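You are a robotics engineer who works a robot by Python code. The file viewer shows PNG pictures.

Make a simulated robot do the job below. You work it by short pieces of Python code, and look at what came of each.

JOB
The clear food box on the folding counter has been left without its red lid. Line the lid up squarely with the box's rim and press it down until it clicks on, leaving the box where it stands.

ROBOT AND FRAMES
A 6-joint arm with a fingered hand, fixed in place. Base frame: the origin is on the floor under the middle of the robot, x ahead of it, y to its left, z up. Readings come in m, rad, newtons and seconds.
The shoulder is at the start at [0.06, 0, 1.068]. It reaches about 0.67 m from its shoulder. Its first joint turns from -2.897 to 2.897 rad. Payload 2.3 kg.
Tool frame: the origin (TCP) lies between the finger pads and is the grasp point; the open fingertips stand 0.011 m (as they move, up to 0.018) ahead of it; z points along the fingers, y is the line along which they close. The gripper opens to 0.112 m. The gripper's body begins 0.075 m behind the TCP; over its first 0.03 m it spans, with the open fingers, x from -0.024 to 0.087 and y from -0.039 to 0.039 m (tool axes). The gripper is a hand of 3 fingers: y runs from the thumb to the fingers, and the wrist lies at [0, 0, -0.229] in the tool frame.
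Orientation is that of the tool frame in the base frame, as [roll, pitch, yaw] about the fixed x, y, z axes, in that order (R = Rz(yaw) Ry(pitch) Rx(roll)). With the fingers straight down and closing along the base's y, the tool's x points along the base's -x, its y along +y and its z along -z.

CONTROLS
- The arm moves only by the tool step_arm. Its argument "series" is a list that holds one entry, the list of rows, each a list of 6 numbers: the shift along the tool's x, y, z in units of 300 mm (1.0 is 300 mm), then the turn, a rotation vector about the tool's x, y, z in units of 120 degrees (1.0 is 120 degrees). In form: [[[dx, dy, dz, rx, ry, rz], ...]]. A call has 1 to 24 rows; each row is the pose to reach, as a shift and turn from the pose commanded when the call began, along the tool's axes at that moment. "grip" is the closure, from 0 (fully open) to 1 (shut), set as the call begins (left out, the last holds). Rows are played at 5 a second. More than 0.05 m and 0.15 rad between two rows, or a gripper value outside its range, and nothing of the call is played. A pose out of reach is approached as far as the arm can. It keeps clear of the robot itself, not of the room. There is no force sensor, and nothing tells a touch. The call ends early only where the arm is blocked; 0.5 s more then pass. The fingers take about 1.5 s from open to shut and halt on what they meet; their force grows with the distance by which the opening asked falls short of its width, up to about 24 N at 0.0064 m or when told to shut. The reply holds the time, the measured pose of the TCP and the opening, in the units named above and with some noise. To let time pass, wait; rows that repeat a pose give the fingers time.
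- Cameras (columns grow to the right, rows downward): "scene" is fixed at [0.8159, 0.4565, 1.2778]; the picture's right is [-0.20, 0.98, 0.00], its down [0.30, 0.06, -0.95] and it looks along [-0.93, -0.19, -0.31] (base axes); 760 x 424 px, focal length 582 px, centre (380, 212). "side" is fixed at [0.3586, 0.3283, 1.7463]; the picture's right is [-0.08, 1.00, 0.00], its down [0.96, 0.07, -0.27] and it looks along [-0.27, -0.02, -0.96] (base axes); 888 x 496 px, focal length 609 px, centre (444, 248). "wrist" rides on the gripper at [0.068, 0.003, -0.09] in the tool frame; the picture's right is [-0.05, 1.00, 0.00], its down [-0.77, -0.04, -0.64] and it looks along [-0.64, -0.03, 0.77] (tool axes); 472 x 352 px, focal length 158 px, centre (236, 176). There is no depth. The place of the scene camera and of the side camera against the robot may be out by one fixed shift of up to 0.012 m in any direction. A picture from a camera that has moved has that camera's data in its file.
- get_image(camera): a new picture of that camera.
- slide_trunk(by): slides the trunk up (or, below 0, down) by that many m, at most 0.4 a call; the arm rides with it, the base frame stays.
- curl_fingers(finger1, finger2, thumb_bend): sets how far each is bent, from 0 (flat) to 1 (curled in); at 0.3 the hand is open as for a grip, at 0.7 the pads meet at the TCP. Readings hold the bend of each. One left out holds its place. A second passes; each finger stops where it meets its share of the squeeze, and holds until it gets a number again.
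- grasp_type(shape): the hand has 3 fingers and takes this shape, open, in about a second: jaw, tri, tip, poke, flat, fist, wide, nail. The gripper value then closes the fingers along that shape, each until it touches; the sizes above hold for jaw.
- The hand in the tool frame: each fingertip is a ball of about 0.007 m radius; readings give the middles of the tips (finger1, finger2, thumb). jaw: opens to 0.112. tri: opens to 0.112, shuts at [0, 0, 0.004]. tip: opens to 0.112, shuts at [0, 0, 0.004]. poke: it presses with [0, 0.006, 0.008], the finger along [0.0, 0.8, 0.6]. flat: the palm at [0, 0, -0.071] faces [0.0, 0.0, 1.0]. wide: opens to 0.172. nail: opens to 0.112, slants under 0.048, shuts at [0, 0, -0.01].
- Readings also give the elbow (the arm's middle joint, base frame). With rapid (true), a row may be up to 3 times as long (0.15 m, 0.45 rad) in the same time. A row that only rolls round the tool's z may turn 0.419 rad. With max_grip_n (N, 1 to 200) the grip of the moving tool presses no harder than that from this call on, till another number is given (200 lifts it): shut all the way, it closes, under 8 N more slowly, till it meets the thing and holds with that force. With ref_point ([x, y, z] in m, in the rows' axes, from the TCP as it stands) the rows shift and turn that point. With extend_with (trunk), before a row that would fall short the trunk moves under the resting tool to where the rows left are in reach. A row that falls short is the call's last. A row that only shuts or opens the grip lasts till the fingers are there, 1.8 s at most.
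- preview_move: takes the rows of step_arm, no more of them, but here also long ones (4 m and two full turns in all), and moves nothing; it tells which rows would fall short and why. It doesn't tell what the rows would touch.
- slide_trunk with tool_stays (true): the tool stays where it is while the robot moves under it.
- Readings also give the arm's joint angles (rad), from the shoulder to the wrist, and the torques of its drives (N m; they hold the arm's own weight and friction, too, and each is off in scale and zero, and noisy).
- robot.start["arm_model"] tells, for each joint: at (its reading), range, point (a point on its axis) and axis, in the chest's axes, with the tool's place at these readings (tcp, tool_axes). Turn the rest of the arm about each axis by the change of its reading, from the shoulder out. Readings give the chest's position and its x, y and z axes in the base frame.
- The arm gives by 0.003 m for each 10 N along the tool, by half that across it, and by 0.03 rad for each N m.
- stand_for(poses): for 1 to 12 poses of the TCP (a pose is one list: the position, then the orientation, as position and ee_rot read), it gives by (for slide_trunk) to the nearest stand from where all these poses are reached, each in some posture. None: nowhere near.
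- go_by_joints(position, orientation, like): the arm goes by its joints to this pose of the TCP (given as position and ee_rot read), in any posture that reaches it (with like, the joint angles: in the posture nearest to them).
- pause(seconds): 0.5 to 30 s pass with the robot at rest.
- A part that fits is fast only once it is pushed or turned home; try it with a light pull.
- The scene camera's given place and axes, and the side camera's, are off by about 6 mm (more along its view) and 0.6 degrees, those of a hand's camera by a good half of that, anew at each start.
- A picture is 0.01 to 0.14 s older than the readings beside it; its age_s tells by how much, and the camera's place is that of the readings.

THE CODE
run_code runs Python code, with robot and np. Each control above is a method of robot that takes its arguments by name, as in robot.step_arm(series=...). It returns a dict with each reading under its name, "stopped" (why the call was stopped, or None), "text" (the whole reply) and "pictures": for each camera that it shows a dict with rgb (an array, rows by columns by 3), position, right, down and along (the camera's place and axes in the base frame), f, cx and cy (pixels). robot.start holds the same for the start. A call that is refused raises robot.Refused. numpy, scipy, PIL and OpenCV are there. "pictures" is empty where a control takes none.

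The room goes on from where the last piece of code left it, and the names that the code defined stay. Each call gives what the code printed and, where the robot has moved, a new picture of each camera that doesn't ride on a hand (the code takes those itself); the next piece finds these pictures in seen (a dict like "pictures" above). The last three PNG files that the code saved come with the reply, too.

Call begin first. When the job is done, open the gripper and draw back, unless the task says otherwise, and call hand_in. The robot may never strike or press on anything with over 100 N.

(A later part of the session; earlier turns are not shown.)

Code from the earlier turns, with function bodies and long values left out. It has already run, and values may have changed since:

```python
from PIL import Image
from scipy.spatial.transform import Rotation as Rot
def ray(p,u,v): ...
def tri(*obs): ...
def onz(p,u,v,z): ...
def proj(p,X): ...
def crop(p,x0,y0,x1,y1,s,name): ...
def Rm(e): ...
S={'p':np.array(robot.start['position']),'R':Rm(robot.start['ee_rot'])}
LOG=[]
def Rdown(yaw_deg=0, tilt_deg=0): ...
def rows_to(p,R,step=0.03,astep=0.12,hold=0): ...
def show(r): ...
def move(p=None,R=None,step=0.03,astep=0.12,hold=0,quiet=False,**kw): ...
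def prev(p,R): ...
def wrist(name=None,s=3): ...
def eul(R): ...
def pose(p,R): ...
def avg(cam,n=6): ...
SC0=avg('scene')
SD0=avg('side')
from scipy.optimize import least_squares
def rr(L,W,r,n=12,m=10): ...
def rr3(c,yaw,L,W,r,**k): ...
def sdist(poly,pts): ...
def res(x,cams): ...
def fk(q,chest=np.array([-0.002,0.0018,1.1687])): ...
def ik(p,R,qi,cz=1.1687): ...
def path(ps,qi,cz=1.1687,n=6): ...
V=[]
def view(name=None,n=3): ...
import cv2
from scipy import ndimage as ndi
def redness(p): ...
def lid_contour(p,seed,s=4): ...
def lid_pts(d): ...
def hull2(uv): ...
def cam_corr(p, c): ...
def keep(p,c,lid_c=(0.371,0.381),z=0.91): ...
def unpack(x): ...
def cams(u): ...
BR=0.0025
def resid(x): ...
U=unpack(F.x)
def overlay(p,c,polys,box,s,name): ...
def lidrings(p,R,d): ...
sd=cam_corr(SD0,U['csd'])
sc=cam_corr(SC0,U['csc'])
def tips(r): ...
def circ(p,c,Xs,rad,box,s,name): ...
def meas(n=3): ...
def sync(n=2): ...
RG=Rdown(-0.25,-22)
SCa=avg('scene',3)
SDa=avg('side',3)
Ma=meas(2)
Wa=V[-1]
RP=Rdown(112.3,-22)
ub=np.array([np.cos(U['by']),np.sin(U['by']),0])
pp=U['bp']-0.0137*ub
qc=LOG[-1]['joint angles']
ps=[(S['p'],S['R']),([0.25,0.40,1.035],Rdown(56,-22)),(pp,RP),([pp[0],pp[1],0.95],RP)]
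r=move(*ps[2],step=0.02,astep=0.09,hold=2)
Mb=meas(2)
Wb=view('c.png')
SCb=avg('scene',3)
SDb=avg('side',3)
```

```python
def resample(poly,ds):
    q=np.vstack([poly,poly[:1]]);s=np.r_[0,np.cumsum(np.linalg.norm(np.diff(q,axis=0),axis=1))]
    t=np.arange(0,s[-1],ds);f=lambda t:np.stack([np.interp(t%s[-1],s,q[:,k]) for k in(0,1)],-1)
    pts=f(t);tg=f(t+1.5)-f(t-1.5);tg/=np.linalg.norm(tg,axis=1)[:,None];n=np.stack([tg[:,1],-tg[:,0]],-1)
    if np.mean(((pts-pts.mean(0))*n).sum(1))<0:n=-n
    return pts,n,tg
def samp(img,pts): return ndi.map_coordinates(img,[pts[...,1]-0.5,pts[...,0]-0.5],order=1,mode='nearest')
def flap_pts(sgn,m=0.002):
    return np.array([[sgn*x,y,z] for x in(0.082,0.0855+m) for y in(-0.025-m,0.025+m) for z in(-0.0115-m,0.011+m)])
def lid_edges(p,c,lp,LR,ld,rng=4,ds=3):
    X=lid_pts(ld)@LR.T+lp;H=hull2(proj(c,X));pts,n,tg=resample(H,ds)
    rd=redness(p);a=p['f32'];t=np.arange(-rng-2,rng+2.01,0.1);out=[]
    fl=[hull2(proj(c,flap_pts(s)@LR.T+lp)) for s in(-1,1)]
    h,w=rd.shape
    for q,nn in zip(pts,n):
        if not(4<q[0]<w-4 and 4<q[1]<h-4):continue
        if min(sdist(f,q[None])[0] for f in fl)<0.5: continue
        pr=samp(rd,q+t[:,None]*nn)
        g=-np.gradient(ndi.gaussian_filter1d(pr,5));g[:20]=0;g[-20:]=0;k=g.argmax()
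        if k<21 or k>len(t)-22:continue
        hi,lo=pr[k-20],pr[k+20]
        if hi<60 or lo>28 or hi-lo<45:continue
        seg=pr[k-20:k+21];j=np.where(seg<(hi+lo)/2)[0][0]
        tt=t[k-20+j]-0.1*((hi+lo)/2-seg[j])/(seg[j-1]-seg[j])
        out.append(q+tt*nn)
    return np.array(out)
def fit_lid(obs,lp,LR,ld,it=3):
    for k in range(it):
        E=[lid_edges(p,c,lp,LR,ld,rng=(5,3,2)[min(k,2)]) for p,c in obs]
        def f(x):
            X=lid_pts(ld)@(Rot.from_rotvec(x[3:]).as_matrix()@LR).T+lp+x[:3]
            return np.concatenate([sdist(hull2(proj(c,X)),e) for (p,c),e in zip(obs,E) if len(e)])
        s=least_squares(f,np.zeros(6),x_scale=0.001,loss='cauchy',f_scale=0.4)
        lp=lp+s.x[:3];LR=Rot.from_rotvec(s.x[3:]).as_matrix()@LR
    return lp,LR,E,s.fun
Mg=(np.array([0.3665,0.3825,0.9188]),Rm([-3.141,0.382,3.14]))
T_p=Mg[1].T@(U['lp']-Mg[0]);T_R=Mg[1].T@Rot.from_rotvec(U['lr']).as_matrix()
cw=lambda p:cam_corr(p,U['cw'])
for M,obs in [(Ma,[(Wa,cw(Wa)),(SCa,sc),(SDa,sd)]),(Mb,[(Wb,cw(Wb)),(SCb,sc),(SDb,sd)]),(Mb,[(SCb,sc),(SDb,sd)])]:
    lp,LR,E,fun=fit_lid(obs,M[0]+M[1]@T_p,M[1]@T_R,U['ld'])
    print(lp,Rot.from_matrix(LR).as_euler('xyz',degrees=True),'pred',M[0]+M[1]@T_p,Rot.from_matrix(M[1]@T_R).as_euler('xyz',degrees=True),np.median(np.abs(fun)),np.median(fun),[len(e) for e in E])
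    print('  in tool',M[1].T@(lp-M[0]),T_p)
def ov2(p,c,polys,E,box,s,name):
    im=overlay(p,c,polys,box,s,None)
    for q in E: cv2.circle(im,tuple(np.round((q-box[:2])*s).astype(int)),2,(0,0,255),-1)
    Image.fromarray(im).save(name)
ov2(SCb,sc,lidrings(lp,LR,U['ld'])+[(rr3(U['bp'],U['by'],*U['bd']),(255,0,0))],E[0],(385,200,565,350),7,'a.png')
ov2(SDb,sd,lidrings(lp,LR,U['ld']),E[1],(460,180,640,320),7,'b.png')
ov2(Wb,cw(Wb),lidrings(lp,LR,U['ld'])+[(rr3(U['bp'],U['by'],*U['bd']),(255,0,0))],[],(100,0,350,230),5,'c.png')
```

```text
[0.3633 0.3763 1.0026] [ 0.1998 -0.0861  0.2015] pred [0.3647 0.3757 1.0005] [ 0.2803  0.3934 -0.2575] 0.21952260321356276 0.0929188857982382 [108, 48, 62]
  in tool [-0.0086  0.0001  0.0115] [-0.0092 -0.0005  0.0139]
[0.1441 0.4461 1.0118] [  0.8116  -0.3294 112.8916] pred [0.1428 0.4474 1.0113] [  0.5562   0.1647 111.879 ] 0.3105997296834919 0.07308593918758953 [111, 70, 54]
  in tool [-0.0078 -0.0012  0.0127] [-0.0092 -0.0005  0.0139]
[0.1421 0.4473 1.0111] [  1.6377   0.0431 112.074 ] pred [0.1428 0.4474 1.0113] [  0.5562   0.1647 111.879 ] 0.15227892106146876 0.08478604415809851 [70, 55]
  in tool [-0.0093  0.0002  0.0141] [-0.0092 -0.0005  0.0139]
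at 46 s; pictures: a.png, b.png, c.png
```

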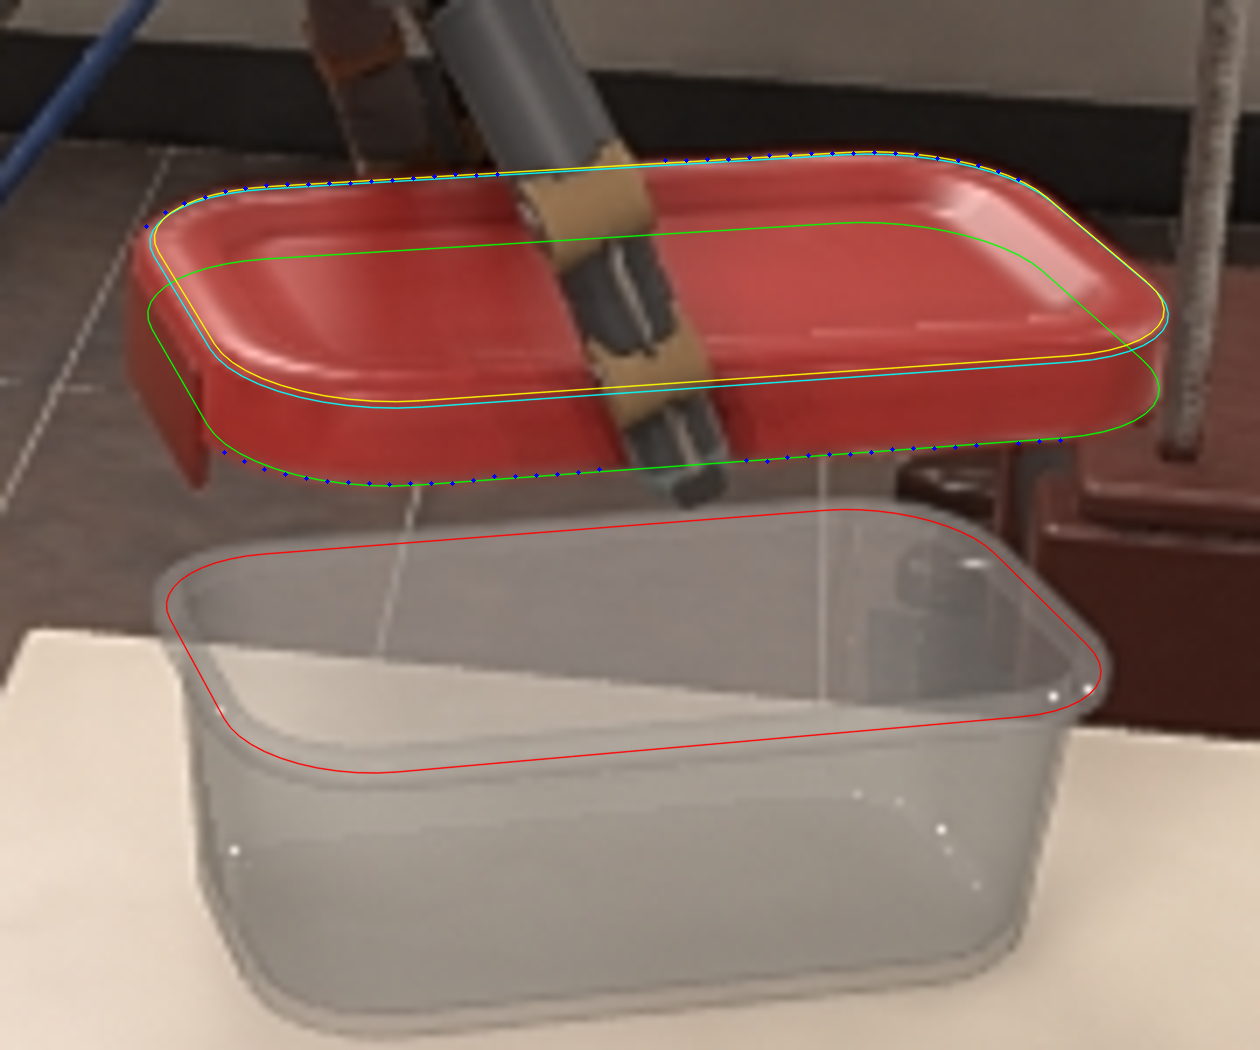

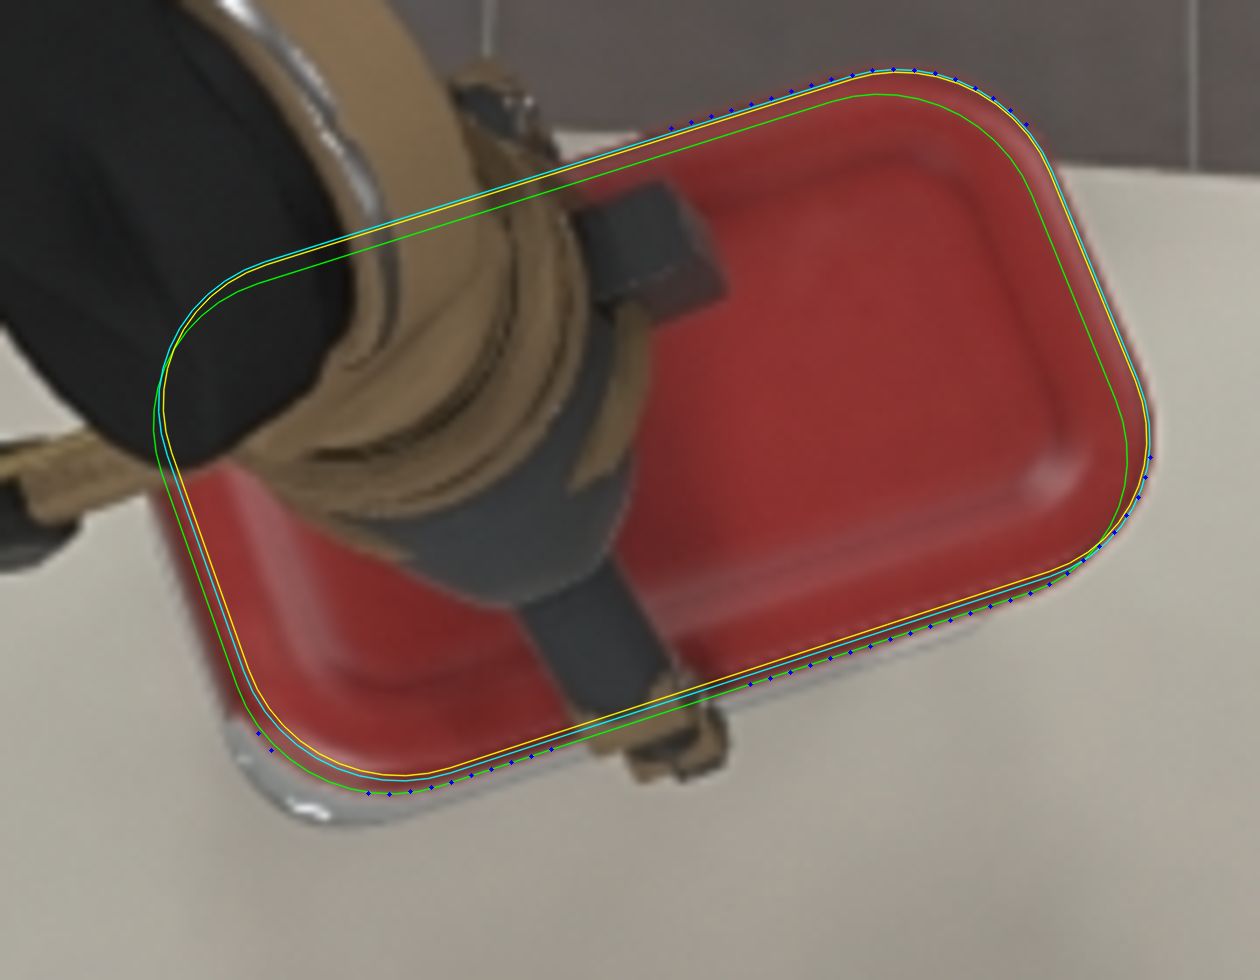

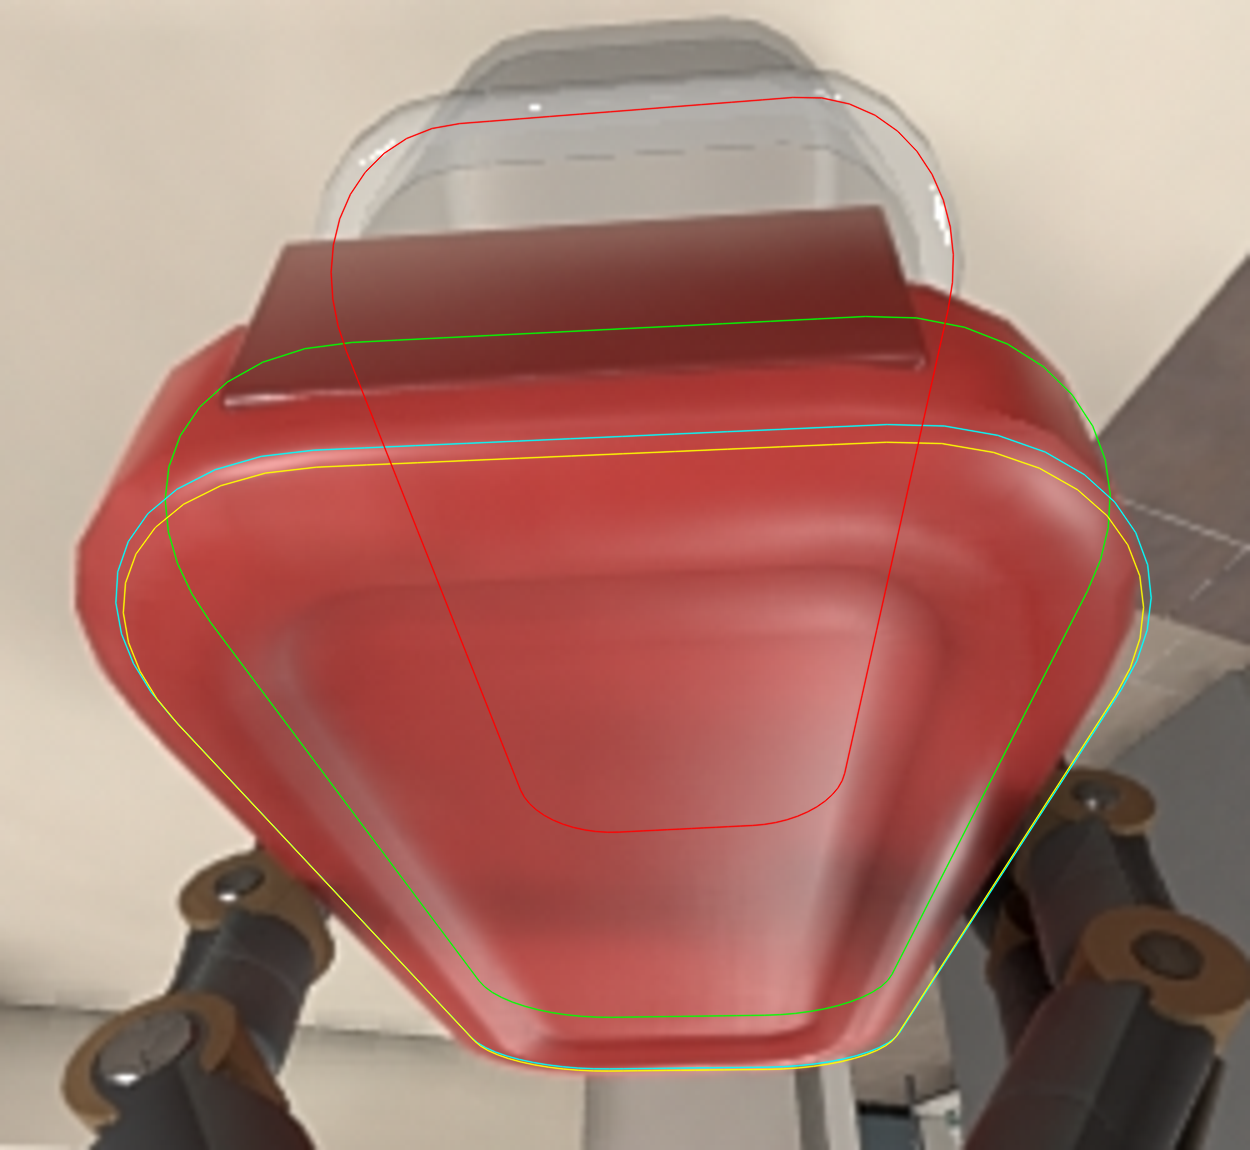

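```python
def box_pts(bp,by,bd): return np.concatenate([rr3(bp+[0,0,BR*np.sin(a)],by,*(bd+np.array([2,2,1])*BR*np.cos(a)),n=8,m=0) for a in np.radians([-90,-60,-30,0,30,60,90])])
def rim_edges(p,c,u,rng=1.5,ds=3,excl=None):
    H=hull2(proj(c,box_pts(u['bp'],u['by'],u['bd'])));pts,n,tg=resample(H,ds)
    g=p['f32'].mean(-1);t=np.arange(-rng-1,rng+1.01,0.1);out=[];h,w=g.shape
    for q,nn,tt in zip(pts,n,tg):
        if not(4<q[0]<w-4 and 4<q[1]<h-4):continue
        if excl is not None and excl(q): continue
        pr=np.mean([samp(g,q+s*tt+t[:,None]*nn) for s in(-1,0,1)],0)
        if pr.max()>245: continue
        d=np.gradient(ndi.gaussian_filter1d(pr,4))*10
        if pr[-1]<110: d=-d
        d[:10]=0;d[-10:]=0;k=d.argmax()
        if k<11 or k>len(t)-12 or d[k]<3: continue
        out.append(q+t[k]*nn)
    return np.array(out)
# views: wrist views index -> V
iW=[0,1,2,3,4,5,6,7,8,9,10,11,V.index(Wa) if False else 14,15]
assert V[14] is Wa and V[15] is Wb
# flap lower corners (3x picture coordinates), near end: (y=-w, y=+w)
FL={4:[(649,289),(768,283)],5:[(160*3+253*3/7,30+93*3/7),(160*3+733*3/7,30+64*3/7)],9:[(330+405*0.6,127*0.6),(330+776*0.6,102*0.6)],10:[(503,92),(828,71)],11:[(484,144),(839,122)],14:[(472,146),(829,123)],15:[(472,146),(829,123)],2:[((25+820/9)*3,(90+148/9)*3),((25+1085/9)*3,(90+382/9)*3)]}
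names=dict(lp=3,lyaw=1,ld=5,fl=3,tp=3,tr=3,bp=3,by=1,bd=3,cw=6,csd=6,csc=6,pv=6*len(iW))
def unp(x):
    u={};k=0
    for n,s in names.items(): u[n]=x[k:k+s];k+=s
    u['by']=u['by'][0];u['pv']=u['pv'].reshape(-1,6);return u
def toolpose(c,p):
    # tool pose implied by a (noise-corrected) uncalibrated wrist camera pose
    B=np.stack([c['right'],c['down'],c['along']],1)
    R=B@CB.T;return c['position']-R@CP,R
Bs=[V[i]['meas'][1].T@np.stack([V[i]['right'],V[i]['down'],V[i]['along']],1) for i in range(len(V))]
CB=Rot.from_matrix(np.array(Bs)).mean().as_matrix();CP=np.mean([V[i]['meas'][1].T@(V[i]['position']-V[i]['meas'][0]) for i in range(len(V))],0)
def geo(u):
    Cn={i:cam_corr(V[i],u['pv'][k]) for k,i in enumerate(iW)}
    Cw={i:cam_corr(Cn[i],u['cw']) for i in iW}
    sd=cam_corr(SD0,u['csd']);sc=cam_corr(SC0,u['csc'])
    L0=(u['lp'],Rot.from_euler('z',u['lyaw'][0]).as_matrix())
    TR=Rot.from_rotvec(u['tr']).as_matrix()@T_R
    Lh={}
    for i in(14,15):
        p,R=toolpose(Cn[i],V[i]);Lh[i]=(p+R@u['tp'],R@TR)
    lobs=[(V[i],Cw[i],L0) for i in(0,1,2,4,5,6,7,8,9,10,11)]+[(SD0,sd,L0),(SC0,sc,L0),(V[14],Cw[14],Lh[14]),(SDa,sd,Lh[14]),(SCa,sc,Lh[14]),(V[15],Cw[15],Lh[15]),(SDb,sd,Lh[15]),(SCb,sc,Lh[15])]
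    bobs=[(V[i],Cw[i]) for i in(0,1,2,3,7,8,15)]+[(SD0,sd),(SC0,sc)]
    return Cw,sd,sc,L0,Lh,lobs,bobs
x=np.r_[U['lp'],U['lr'][2],U['ld'],0.085,0.0245,-0.011,T_p+[0.0005,0,-0.001],0,0,0,U['bp'],U['by'],U['bd'],U['cw'],U['csd'],U['csc'],np.zeros(6*len(iW))]
def excl_for(p):
    if p is V[15]: return lambda q:q[1]>44
    if p is V[0]: return lambda q:q[0]>300 and q[1]>140
    if p is V[1]: return lambda q:q[0]>302 and q[1]>142
    return None
import time
for it in range(3):
    t0=time.time()
    u=unp(x);Cw,sd,sc,L0,Lh,lobs,bobs=geo(u)
    LE=[lid_edges(p,c,L[0],L[1],u['ld'],rng=(6,3,2)[it] if p['f']<200 else 2,ds=6) for p,c,L in lobs]
    BE=[rim_edges(p,c,u,ds=5,excl=excl_for(p)) for p,c in bobs]
    def f(x,parts=False):
        u=unp(x);Cw,sd,sc,L0,Lh,lobs,bobs=geo(u);o=[]
        X=lid_pts(u['ld'])
        for (p,c,L),e in zip(lobs,LE):
            if len(e):
                sg=0.3 if p['f']>200 else max(0.3,0.0004*158/np.linalg.norm(c['position']-L[0]))
                o.append(sdist(hull2(proj(c,X@L[1].T+L[0])),e)/sg)
        Bx=box_pts(u['bp'],u['by'],u['bd'])
        for (p,c),e in zip(bobs,BE):
            if len(e): o.append(sdist(hull2(proj(c,Bx)),e)/0.35)
        for i,q in FL.items():
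            L=Lh.get(i,L0);F_=np.array([[-u['fl'][0],-u['fl'][1],u['fl'][2]],[-u['fl'][0],u['fl'][1],u['fl'][2]]])
            o.append(((proj(Cw[i],F_@L[1].T+L[0])-np.array(q)/3)/0.25).ravel())
        o+= [u['cw'][:3]/0.002,u['cw'][3:]/0.004,u['csd'][:3]/0.006,u['csd'][3:]/0.008,u['csc'][:3]/0.006,u['csc'][3:]/0.008,(u['pv'][:,:3]/0.0004).ravel(),(u['pv'][:,3:]/0.0015).ravel()]
        return o if parts else np.concatenate(o)
    s=least_squares(f,x,x_scale=0.001,loss='soft_l1',max_nfev=8);x=s.x
    print(it,time.time()-t0,np.std(s.fun))
u=unp(x)
for k,v in u.items(): print(k,v)
print([ (len(o),round(float(np.sqrt(np.mean(o**2))),1)) for o in f(x,True)])
Cw,sd,sc,L0,Lh,lobs,bobs=geo(u)
print('lid now',Lh[15][0],Rot.from_matrix(Lh[15][1]).as_euler('xyz',degrees=True),'box',u['bp'],np.degrees(u['by']))
ov2(SCb,sc,lidrings(*Lh[15],u['ld'])+[(rr3(u['bp'],u['by'],*u['bd']),(255,0,0))],BE[-1],(385,200,565,350),7,'a.png')
ov2(SD0,sd,[(rr3(u['bp'],u['by'],*u['bd']),(255,0,0))],BE[-2],(460,180,640,320),7,'b.png')
ov2(Wb,Cw[15],lidrings(*Lh[15],u['ld'])+[(rr3(u['bp'],u['by'],*u['bd']),(255,0,0))],np.r_[BE[-3],LE[-3]],(100,0,350,230),5,'c.png')
```

```text
0 8.47477412223816 1.186702717594226
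1 13.96096134185791 0.8305213599636155
2 14.356426239013672 0.7454195032799081
lp [0.38   0.3828 0.9094]
lyaw [-0.0023]
ld [0.168  0.0962 0.0288 0.0156 0.001 ]
fl [ 0.0843  0.0245 -0.01  ]
tp [-0.009  -0.0006  0.0129]
tr [ 0.0005 -0.     -0.0051]
bp [0.1404 0.4474 0.9561]
by 1.9577590344091262
bd [0.1589 0.0875 0.0254]
cw [ 0.0039 -0.0009 -0.0061  0.0036 -0.0013  0.0012]
csd [-0.0006  0.0081  0.0063 -0.0008  0.0028  0.0065]
csc [ 0.0064 -0.0027  0.0058 -0.0115  0.0017 -0.0061]
pv [[ 0.0001 -0.0001  0.0003  0.0012 -0.0005  0.0004]
 [ 0.0001 -0.0002  0.0002 -0.0002 -0.0002 -0.0001]
 [-0.0002 -0.0003 -0.0002  0.0002  0.0019 -0.0034]
 [-0.0002 -0.     -0.      0.0027 -0.0015  0.0018]
 [ 0.0003 -0.0001 -0.0006 -0.0001  0.0011  0.0002]
 [-0.0005 -0.0005  0.0006 -0.001   0.0002 -0.0003]
 [-0.0002  0.0008 -0.     -0.0015 -0.0002  0.0002]
 [-0.0001  0.001  -0.     -0.0003 -0.004  -0.001 ]
 [ 0.0007  0.0009 -0.0004  0.0016 -0.0013 -0.0005]
 [-0.0003 -0.001  -0.001  -0.0003 -0.0001 -0.0003]
 [ 0.0003 -0.0003  0.0002  0.0002  0.0004  0.0006]
 [ 0.0006 -0.0002  0.0006 -0.0006  0.001   0.0005]
 [-0.0002  0.0004  0.      0.0008 -0.0005 -0.0008]
 [ 0.0002  0.0005 -0.0003 -0.0009  0.0025  0.0028]]
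[(14, 0.9), (16, 0.8), (29, 0.6), (32, 0.5), (53, 0.7), (48, 0.5), (43, 0.4), (40, 0.5), (56, 0.5), (65, 0.6), (62, 0.6), (42, 0.5), (19, 0.4), (55, 0.7), (31, 0.7), (39, 1.0), (63, 0.6), (28, 0.5), (37, 0.7), (29, 0.8), (54, 0.5), (76, 1.1), (85, 0.7), (40, 0.6), (41, 1.3), (30, 0.8), (68, 0.8), (61, 0.9), (4, 0.2), (4, 0.8), (4, 0.3), (4, 0.4), (4, 0.4), (4, 0.3), (4, 0.3), (4, 0.8), (3, 2.1), (3, 0.6), (3, 1.0), (3, 0.5), (3, 0.9), (3, 1.0), (42, 1.1), (42, 0.9)]
lid now [0.1431 0.4461 1.0124] [  0.613    0.0925 112.1076] box [0.1404 0.4474 0.9561] 112.17132997525025
at 46 s; pictures: a.png, b.png, c.png
```

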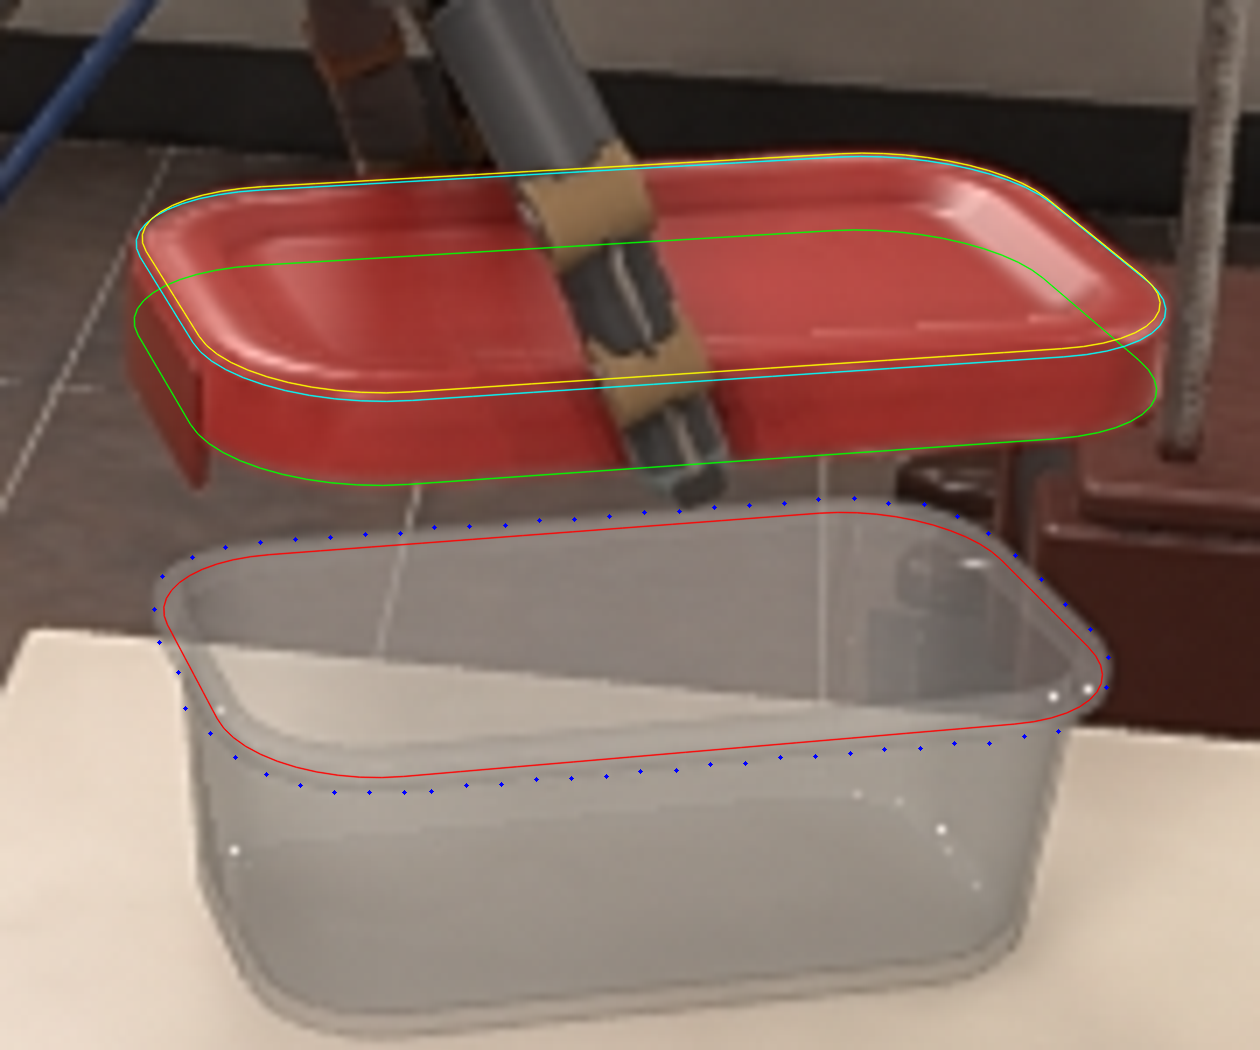

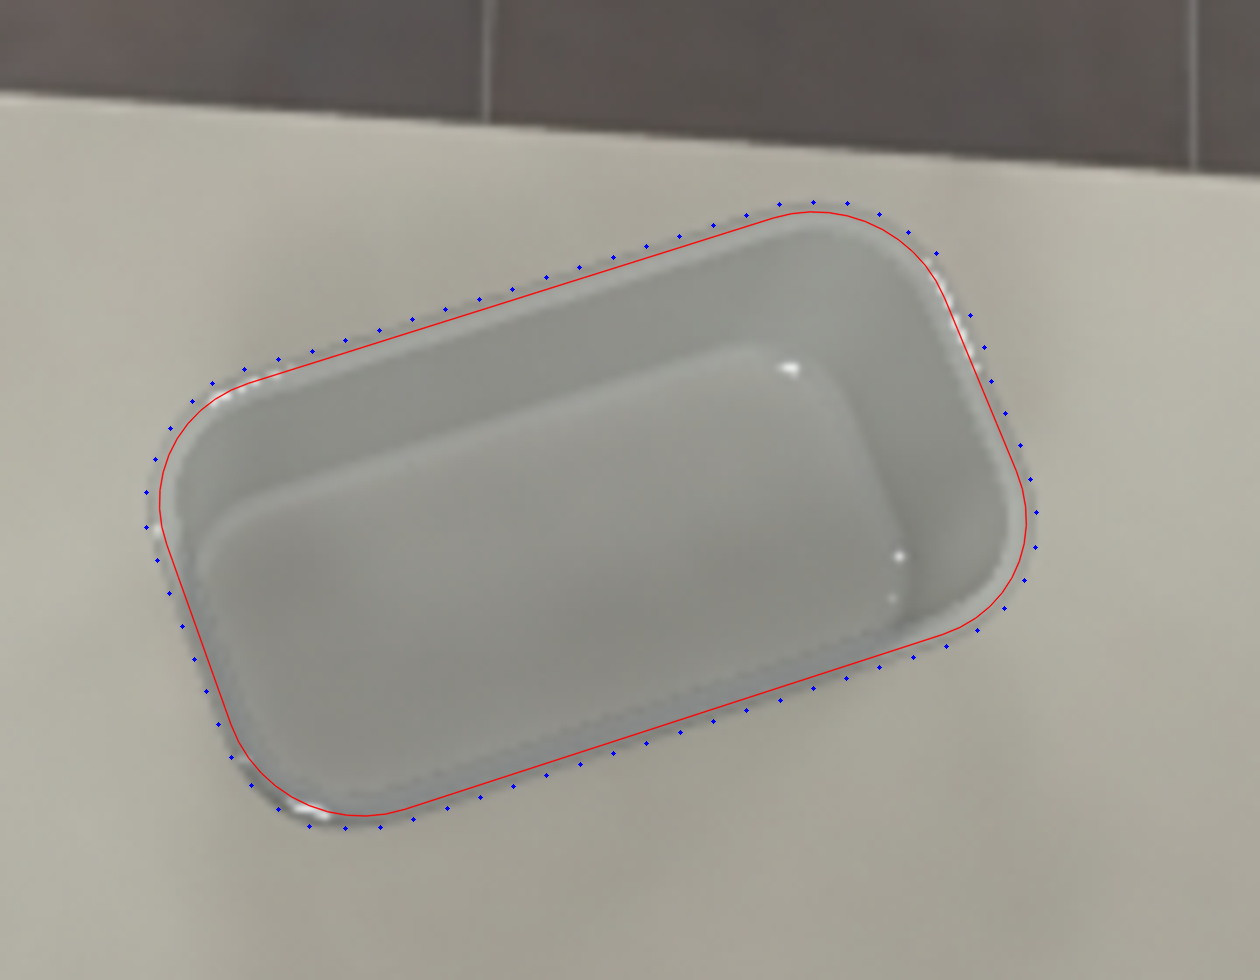

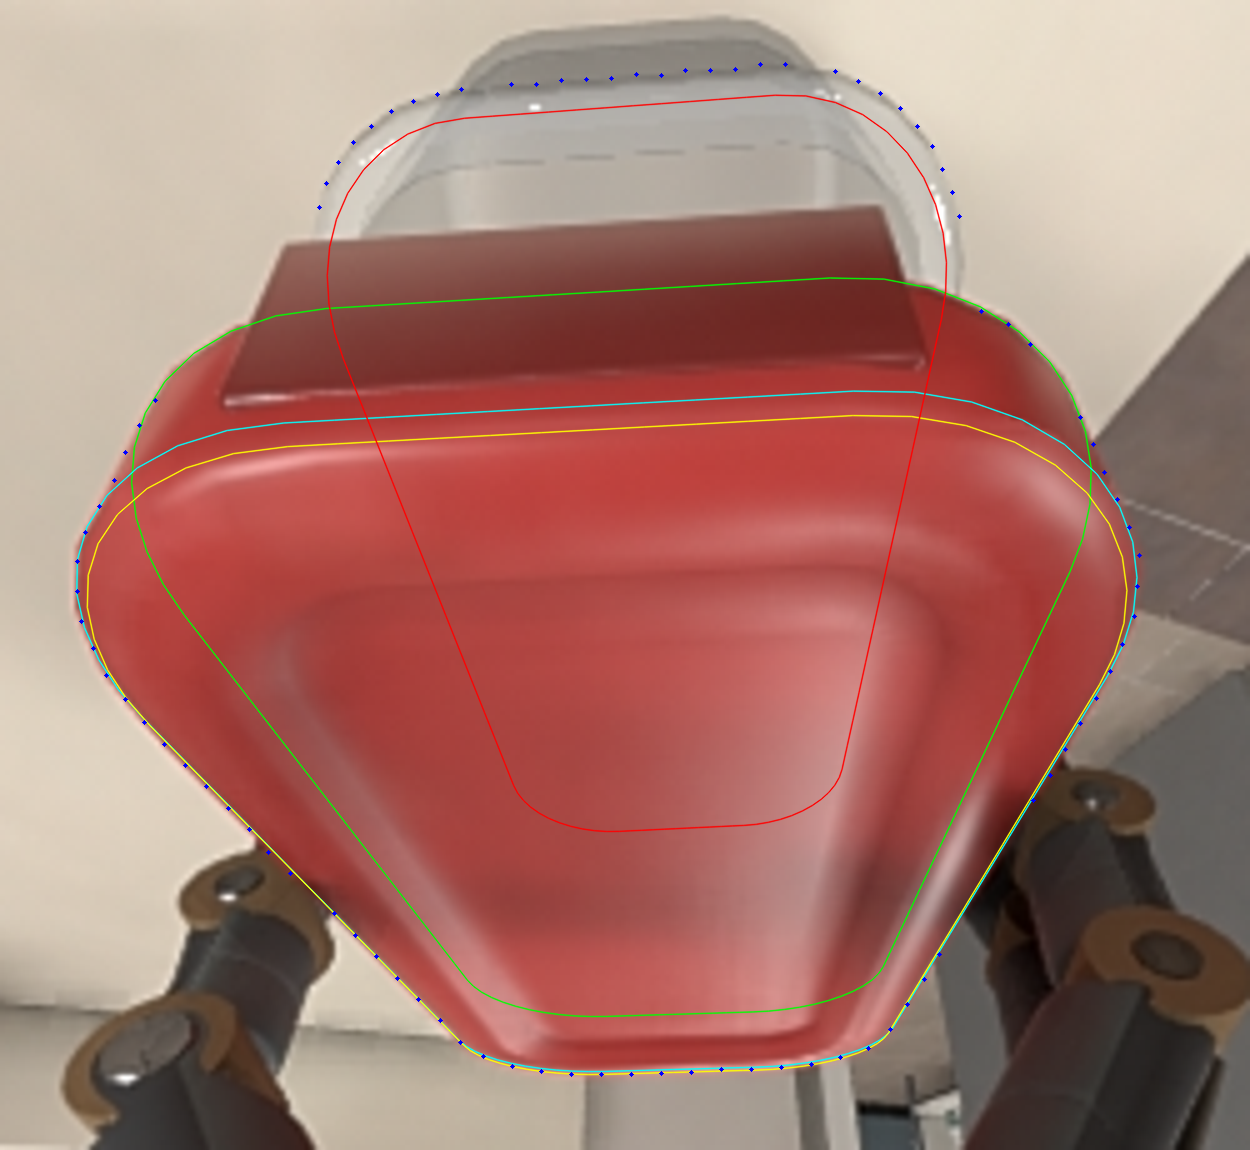

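```python
TP=u['tp'].copy();TR=Rot.from_rotvec(u['tr']).as_matrix()@T_R
BRm=Rot.from_euler('z',u['by']).as_matrix();BP=u['bp'].copy();LD=u['ld'].copy()
cw=lambda p:cam_corr(p,u['cw'])
def rel(lp,LR): return np.round(BRm.T@(lp-BP)*1000,1),np.round(Rot.from_matrix(BRm.T@LR).as_euler('xyz',degrees=True),2)
def look(save=True,guess=None):
    M=meas(2);W=view();a=avg('scene',2);b=avg('side',2)
    pk=(M[0]+M[1]@TP,M[1]@TR) if guess is None else guess
    print('kin   ',*rel(*pk))
    lp,LR,E,fun=fit_lid([(a,sc),(b,sd)],*pk,LD);print('fixed ',*rel(lp,LR),np.median(np.abs(fun)).round(2))
    lp3,LR3,E3,fun=fit_lid([(W,cw(W)),(a,sc),(b,sd)],*pk,LD);print('all   ',*rel(lp3,LR3),np.median(np.abs(fun)).round(2))
    if save:
        crop(a,390,235,560,360,8,'a.png');crop(b,465,190,630,315,8,'b.png')
        ov2(W,cw(W),[(rr3(BP,u['by'],*u['bd']),(255,0,0))],[],(100,0,350,230),5,'c.png')
    return dict(M=M,W=W,a=a,b=b,kin=pk,fixed=(lp,LR),all=(lp3,LR3))
def lid_to(cur,z,dxy=(0,0),rot=True,**kw):
    # move the tool so that the lid (now at cur) comes over the box's centre at height z
    lp,LR=cur;tgt=np.array([BP[0]+dxy[0],BP[1]+dxy[1],z]);dR=BRm@LR.T if rot else np.eye(3)
    return move(tgt+dR@(S['p']-lp),dR@S['R'],**kw)
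r=lid_to(Lh[15],0.974,step=0.008,hold=3)
K=look()
```

```text
t 47.2 pos [0.1442, 0.4349, 0.9831] rot [-3.136, 0.383, -1.176] open 0.0926 stopped None
   q [-1.251, 0.822, 0.0, 1.414, 0.218, 0.752, -2.78] tau [-0.08, -7.01, -0.27, -1.82, 0.08, -0.08, -0.04]
kin    [ 0.2  0.7 18.4] [-0.12  0.34  0.43]
fixed  [ 1.1 -0.5 18. ] [-0.12  0.52  0.61] 0.09
all    [ 0.9 -0.7 18.5] [-0.14  0.53  0.62] 0.18
at 48 s; pictures: scene, side, a.png, b.png, c.png
```

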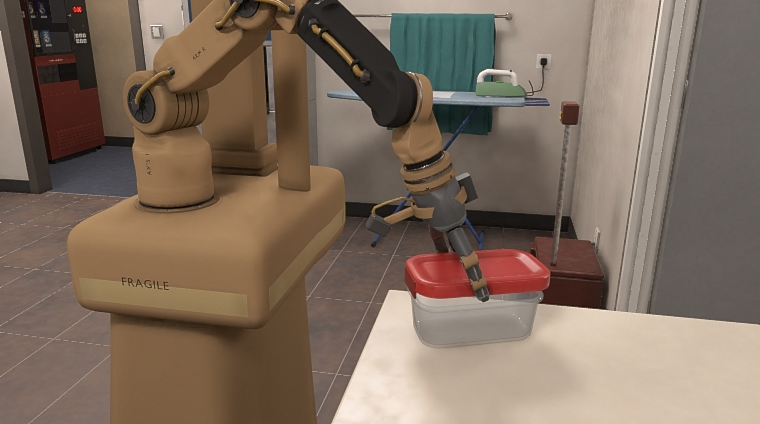

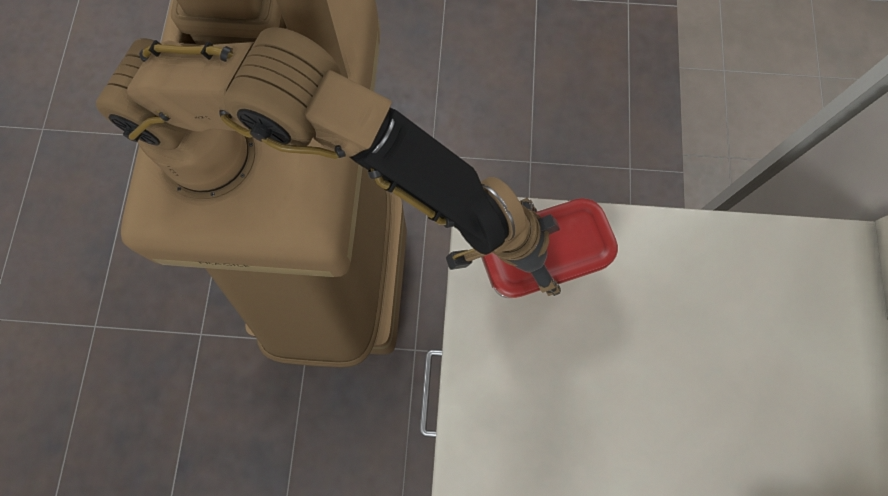

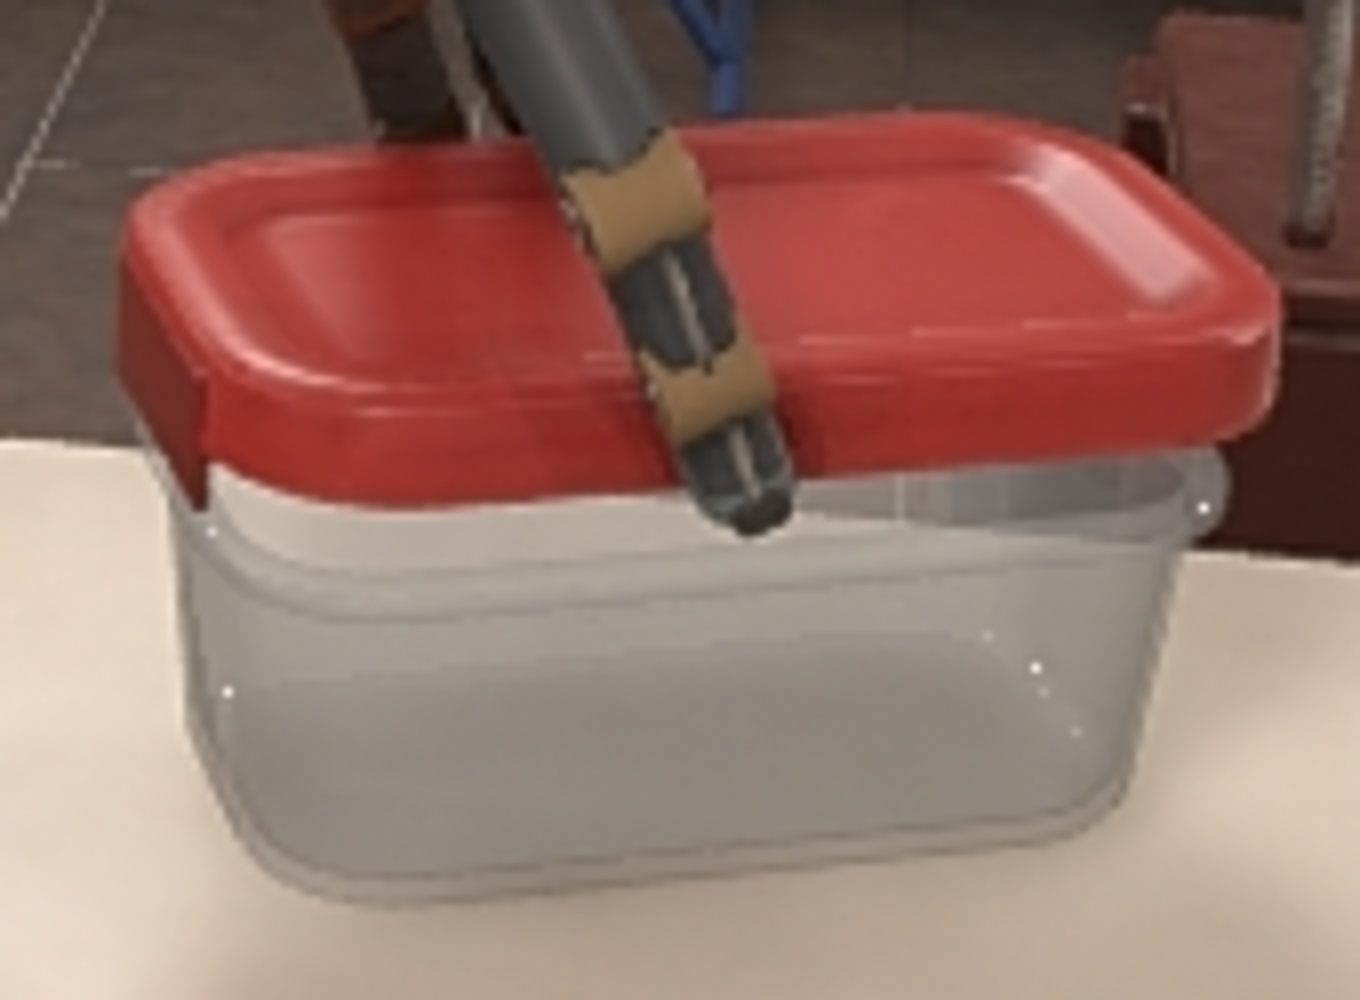

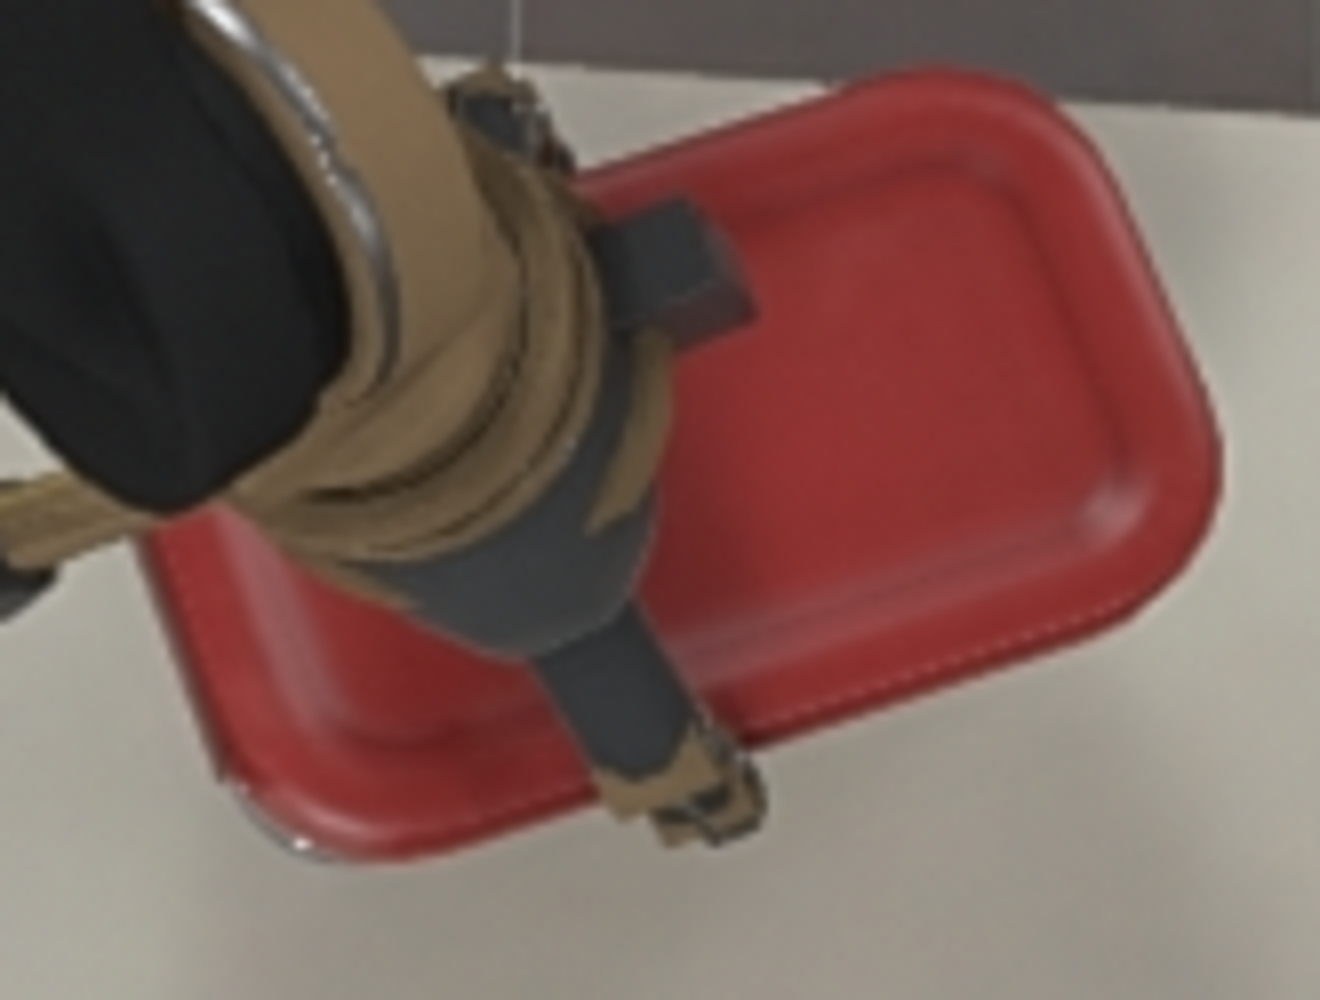

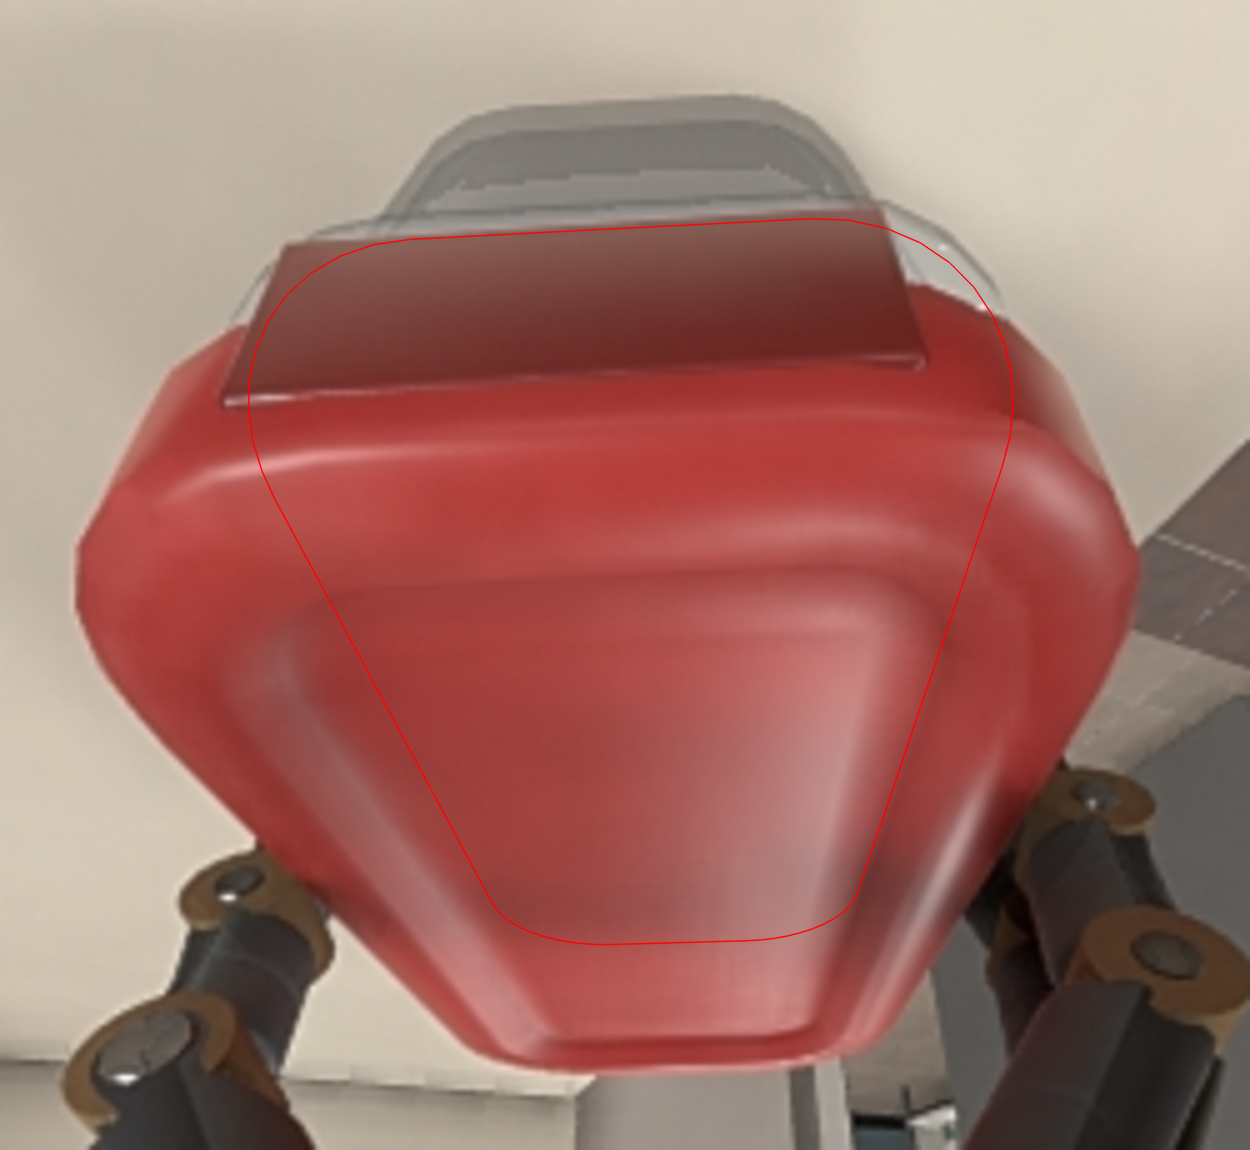

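```python
r=lid_to(K['all'],0.971,step=0.003,hold=3)
K=look(False)
r=lid_to(K['all'],0.962,step=0.002,hold=3)
K=look()
```

```text
t 49.3 pos [0.1441, 0.4326, 0.9772] rot [-3.134, 0.39, -1.184] open 0.0926 stopped None
   q [-1.25, 0.819, 0.0, 1.447, 0.251, 0.712, -2.786] tau [-0.12, -6.53, -0.18, -1.96, 0.07, -0.06, -0.05]
kin    [-1.9  1.5 12.6] [-0.23 -0.07 -0.07]
fixed  [-0.4  0.2 14.2] [-0.23  0.12  0.07] 0.08
all    [-0.4  0.4 14.3] [-0.18  0.07 -0.19] 0.14
t 52.0 pos [0.1441, 0.4357, 0.9714] rot [3.141, 0.398, -1.186] open 0.0926 stopped None
   q [-1.244, 0.843, 0.0, 1.449, 0.297, 0.688, -2.82] tau [-0.04, -6.91, -0.25, -1.76, 0.11, -0.04, -0.05]
kin    [1.  0.4 7. ] [ 0.2  -0.52 -0.  ]
fixed  [ 0.2 -0.   5.8] [ 0.11 -0.49 -0.04] 0.07
all    [1.  0.1 5.9] [ 0.13 -0.44 -0.02] 0.15
at 53 s; pictures: scene, side, a.png, b.png, c.png
```

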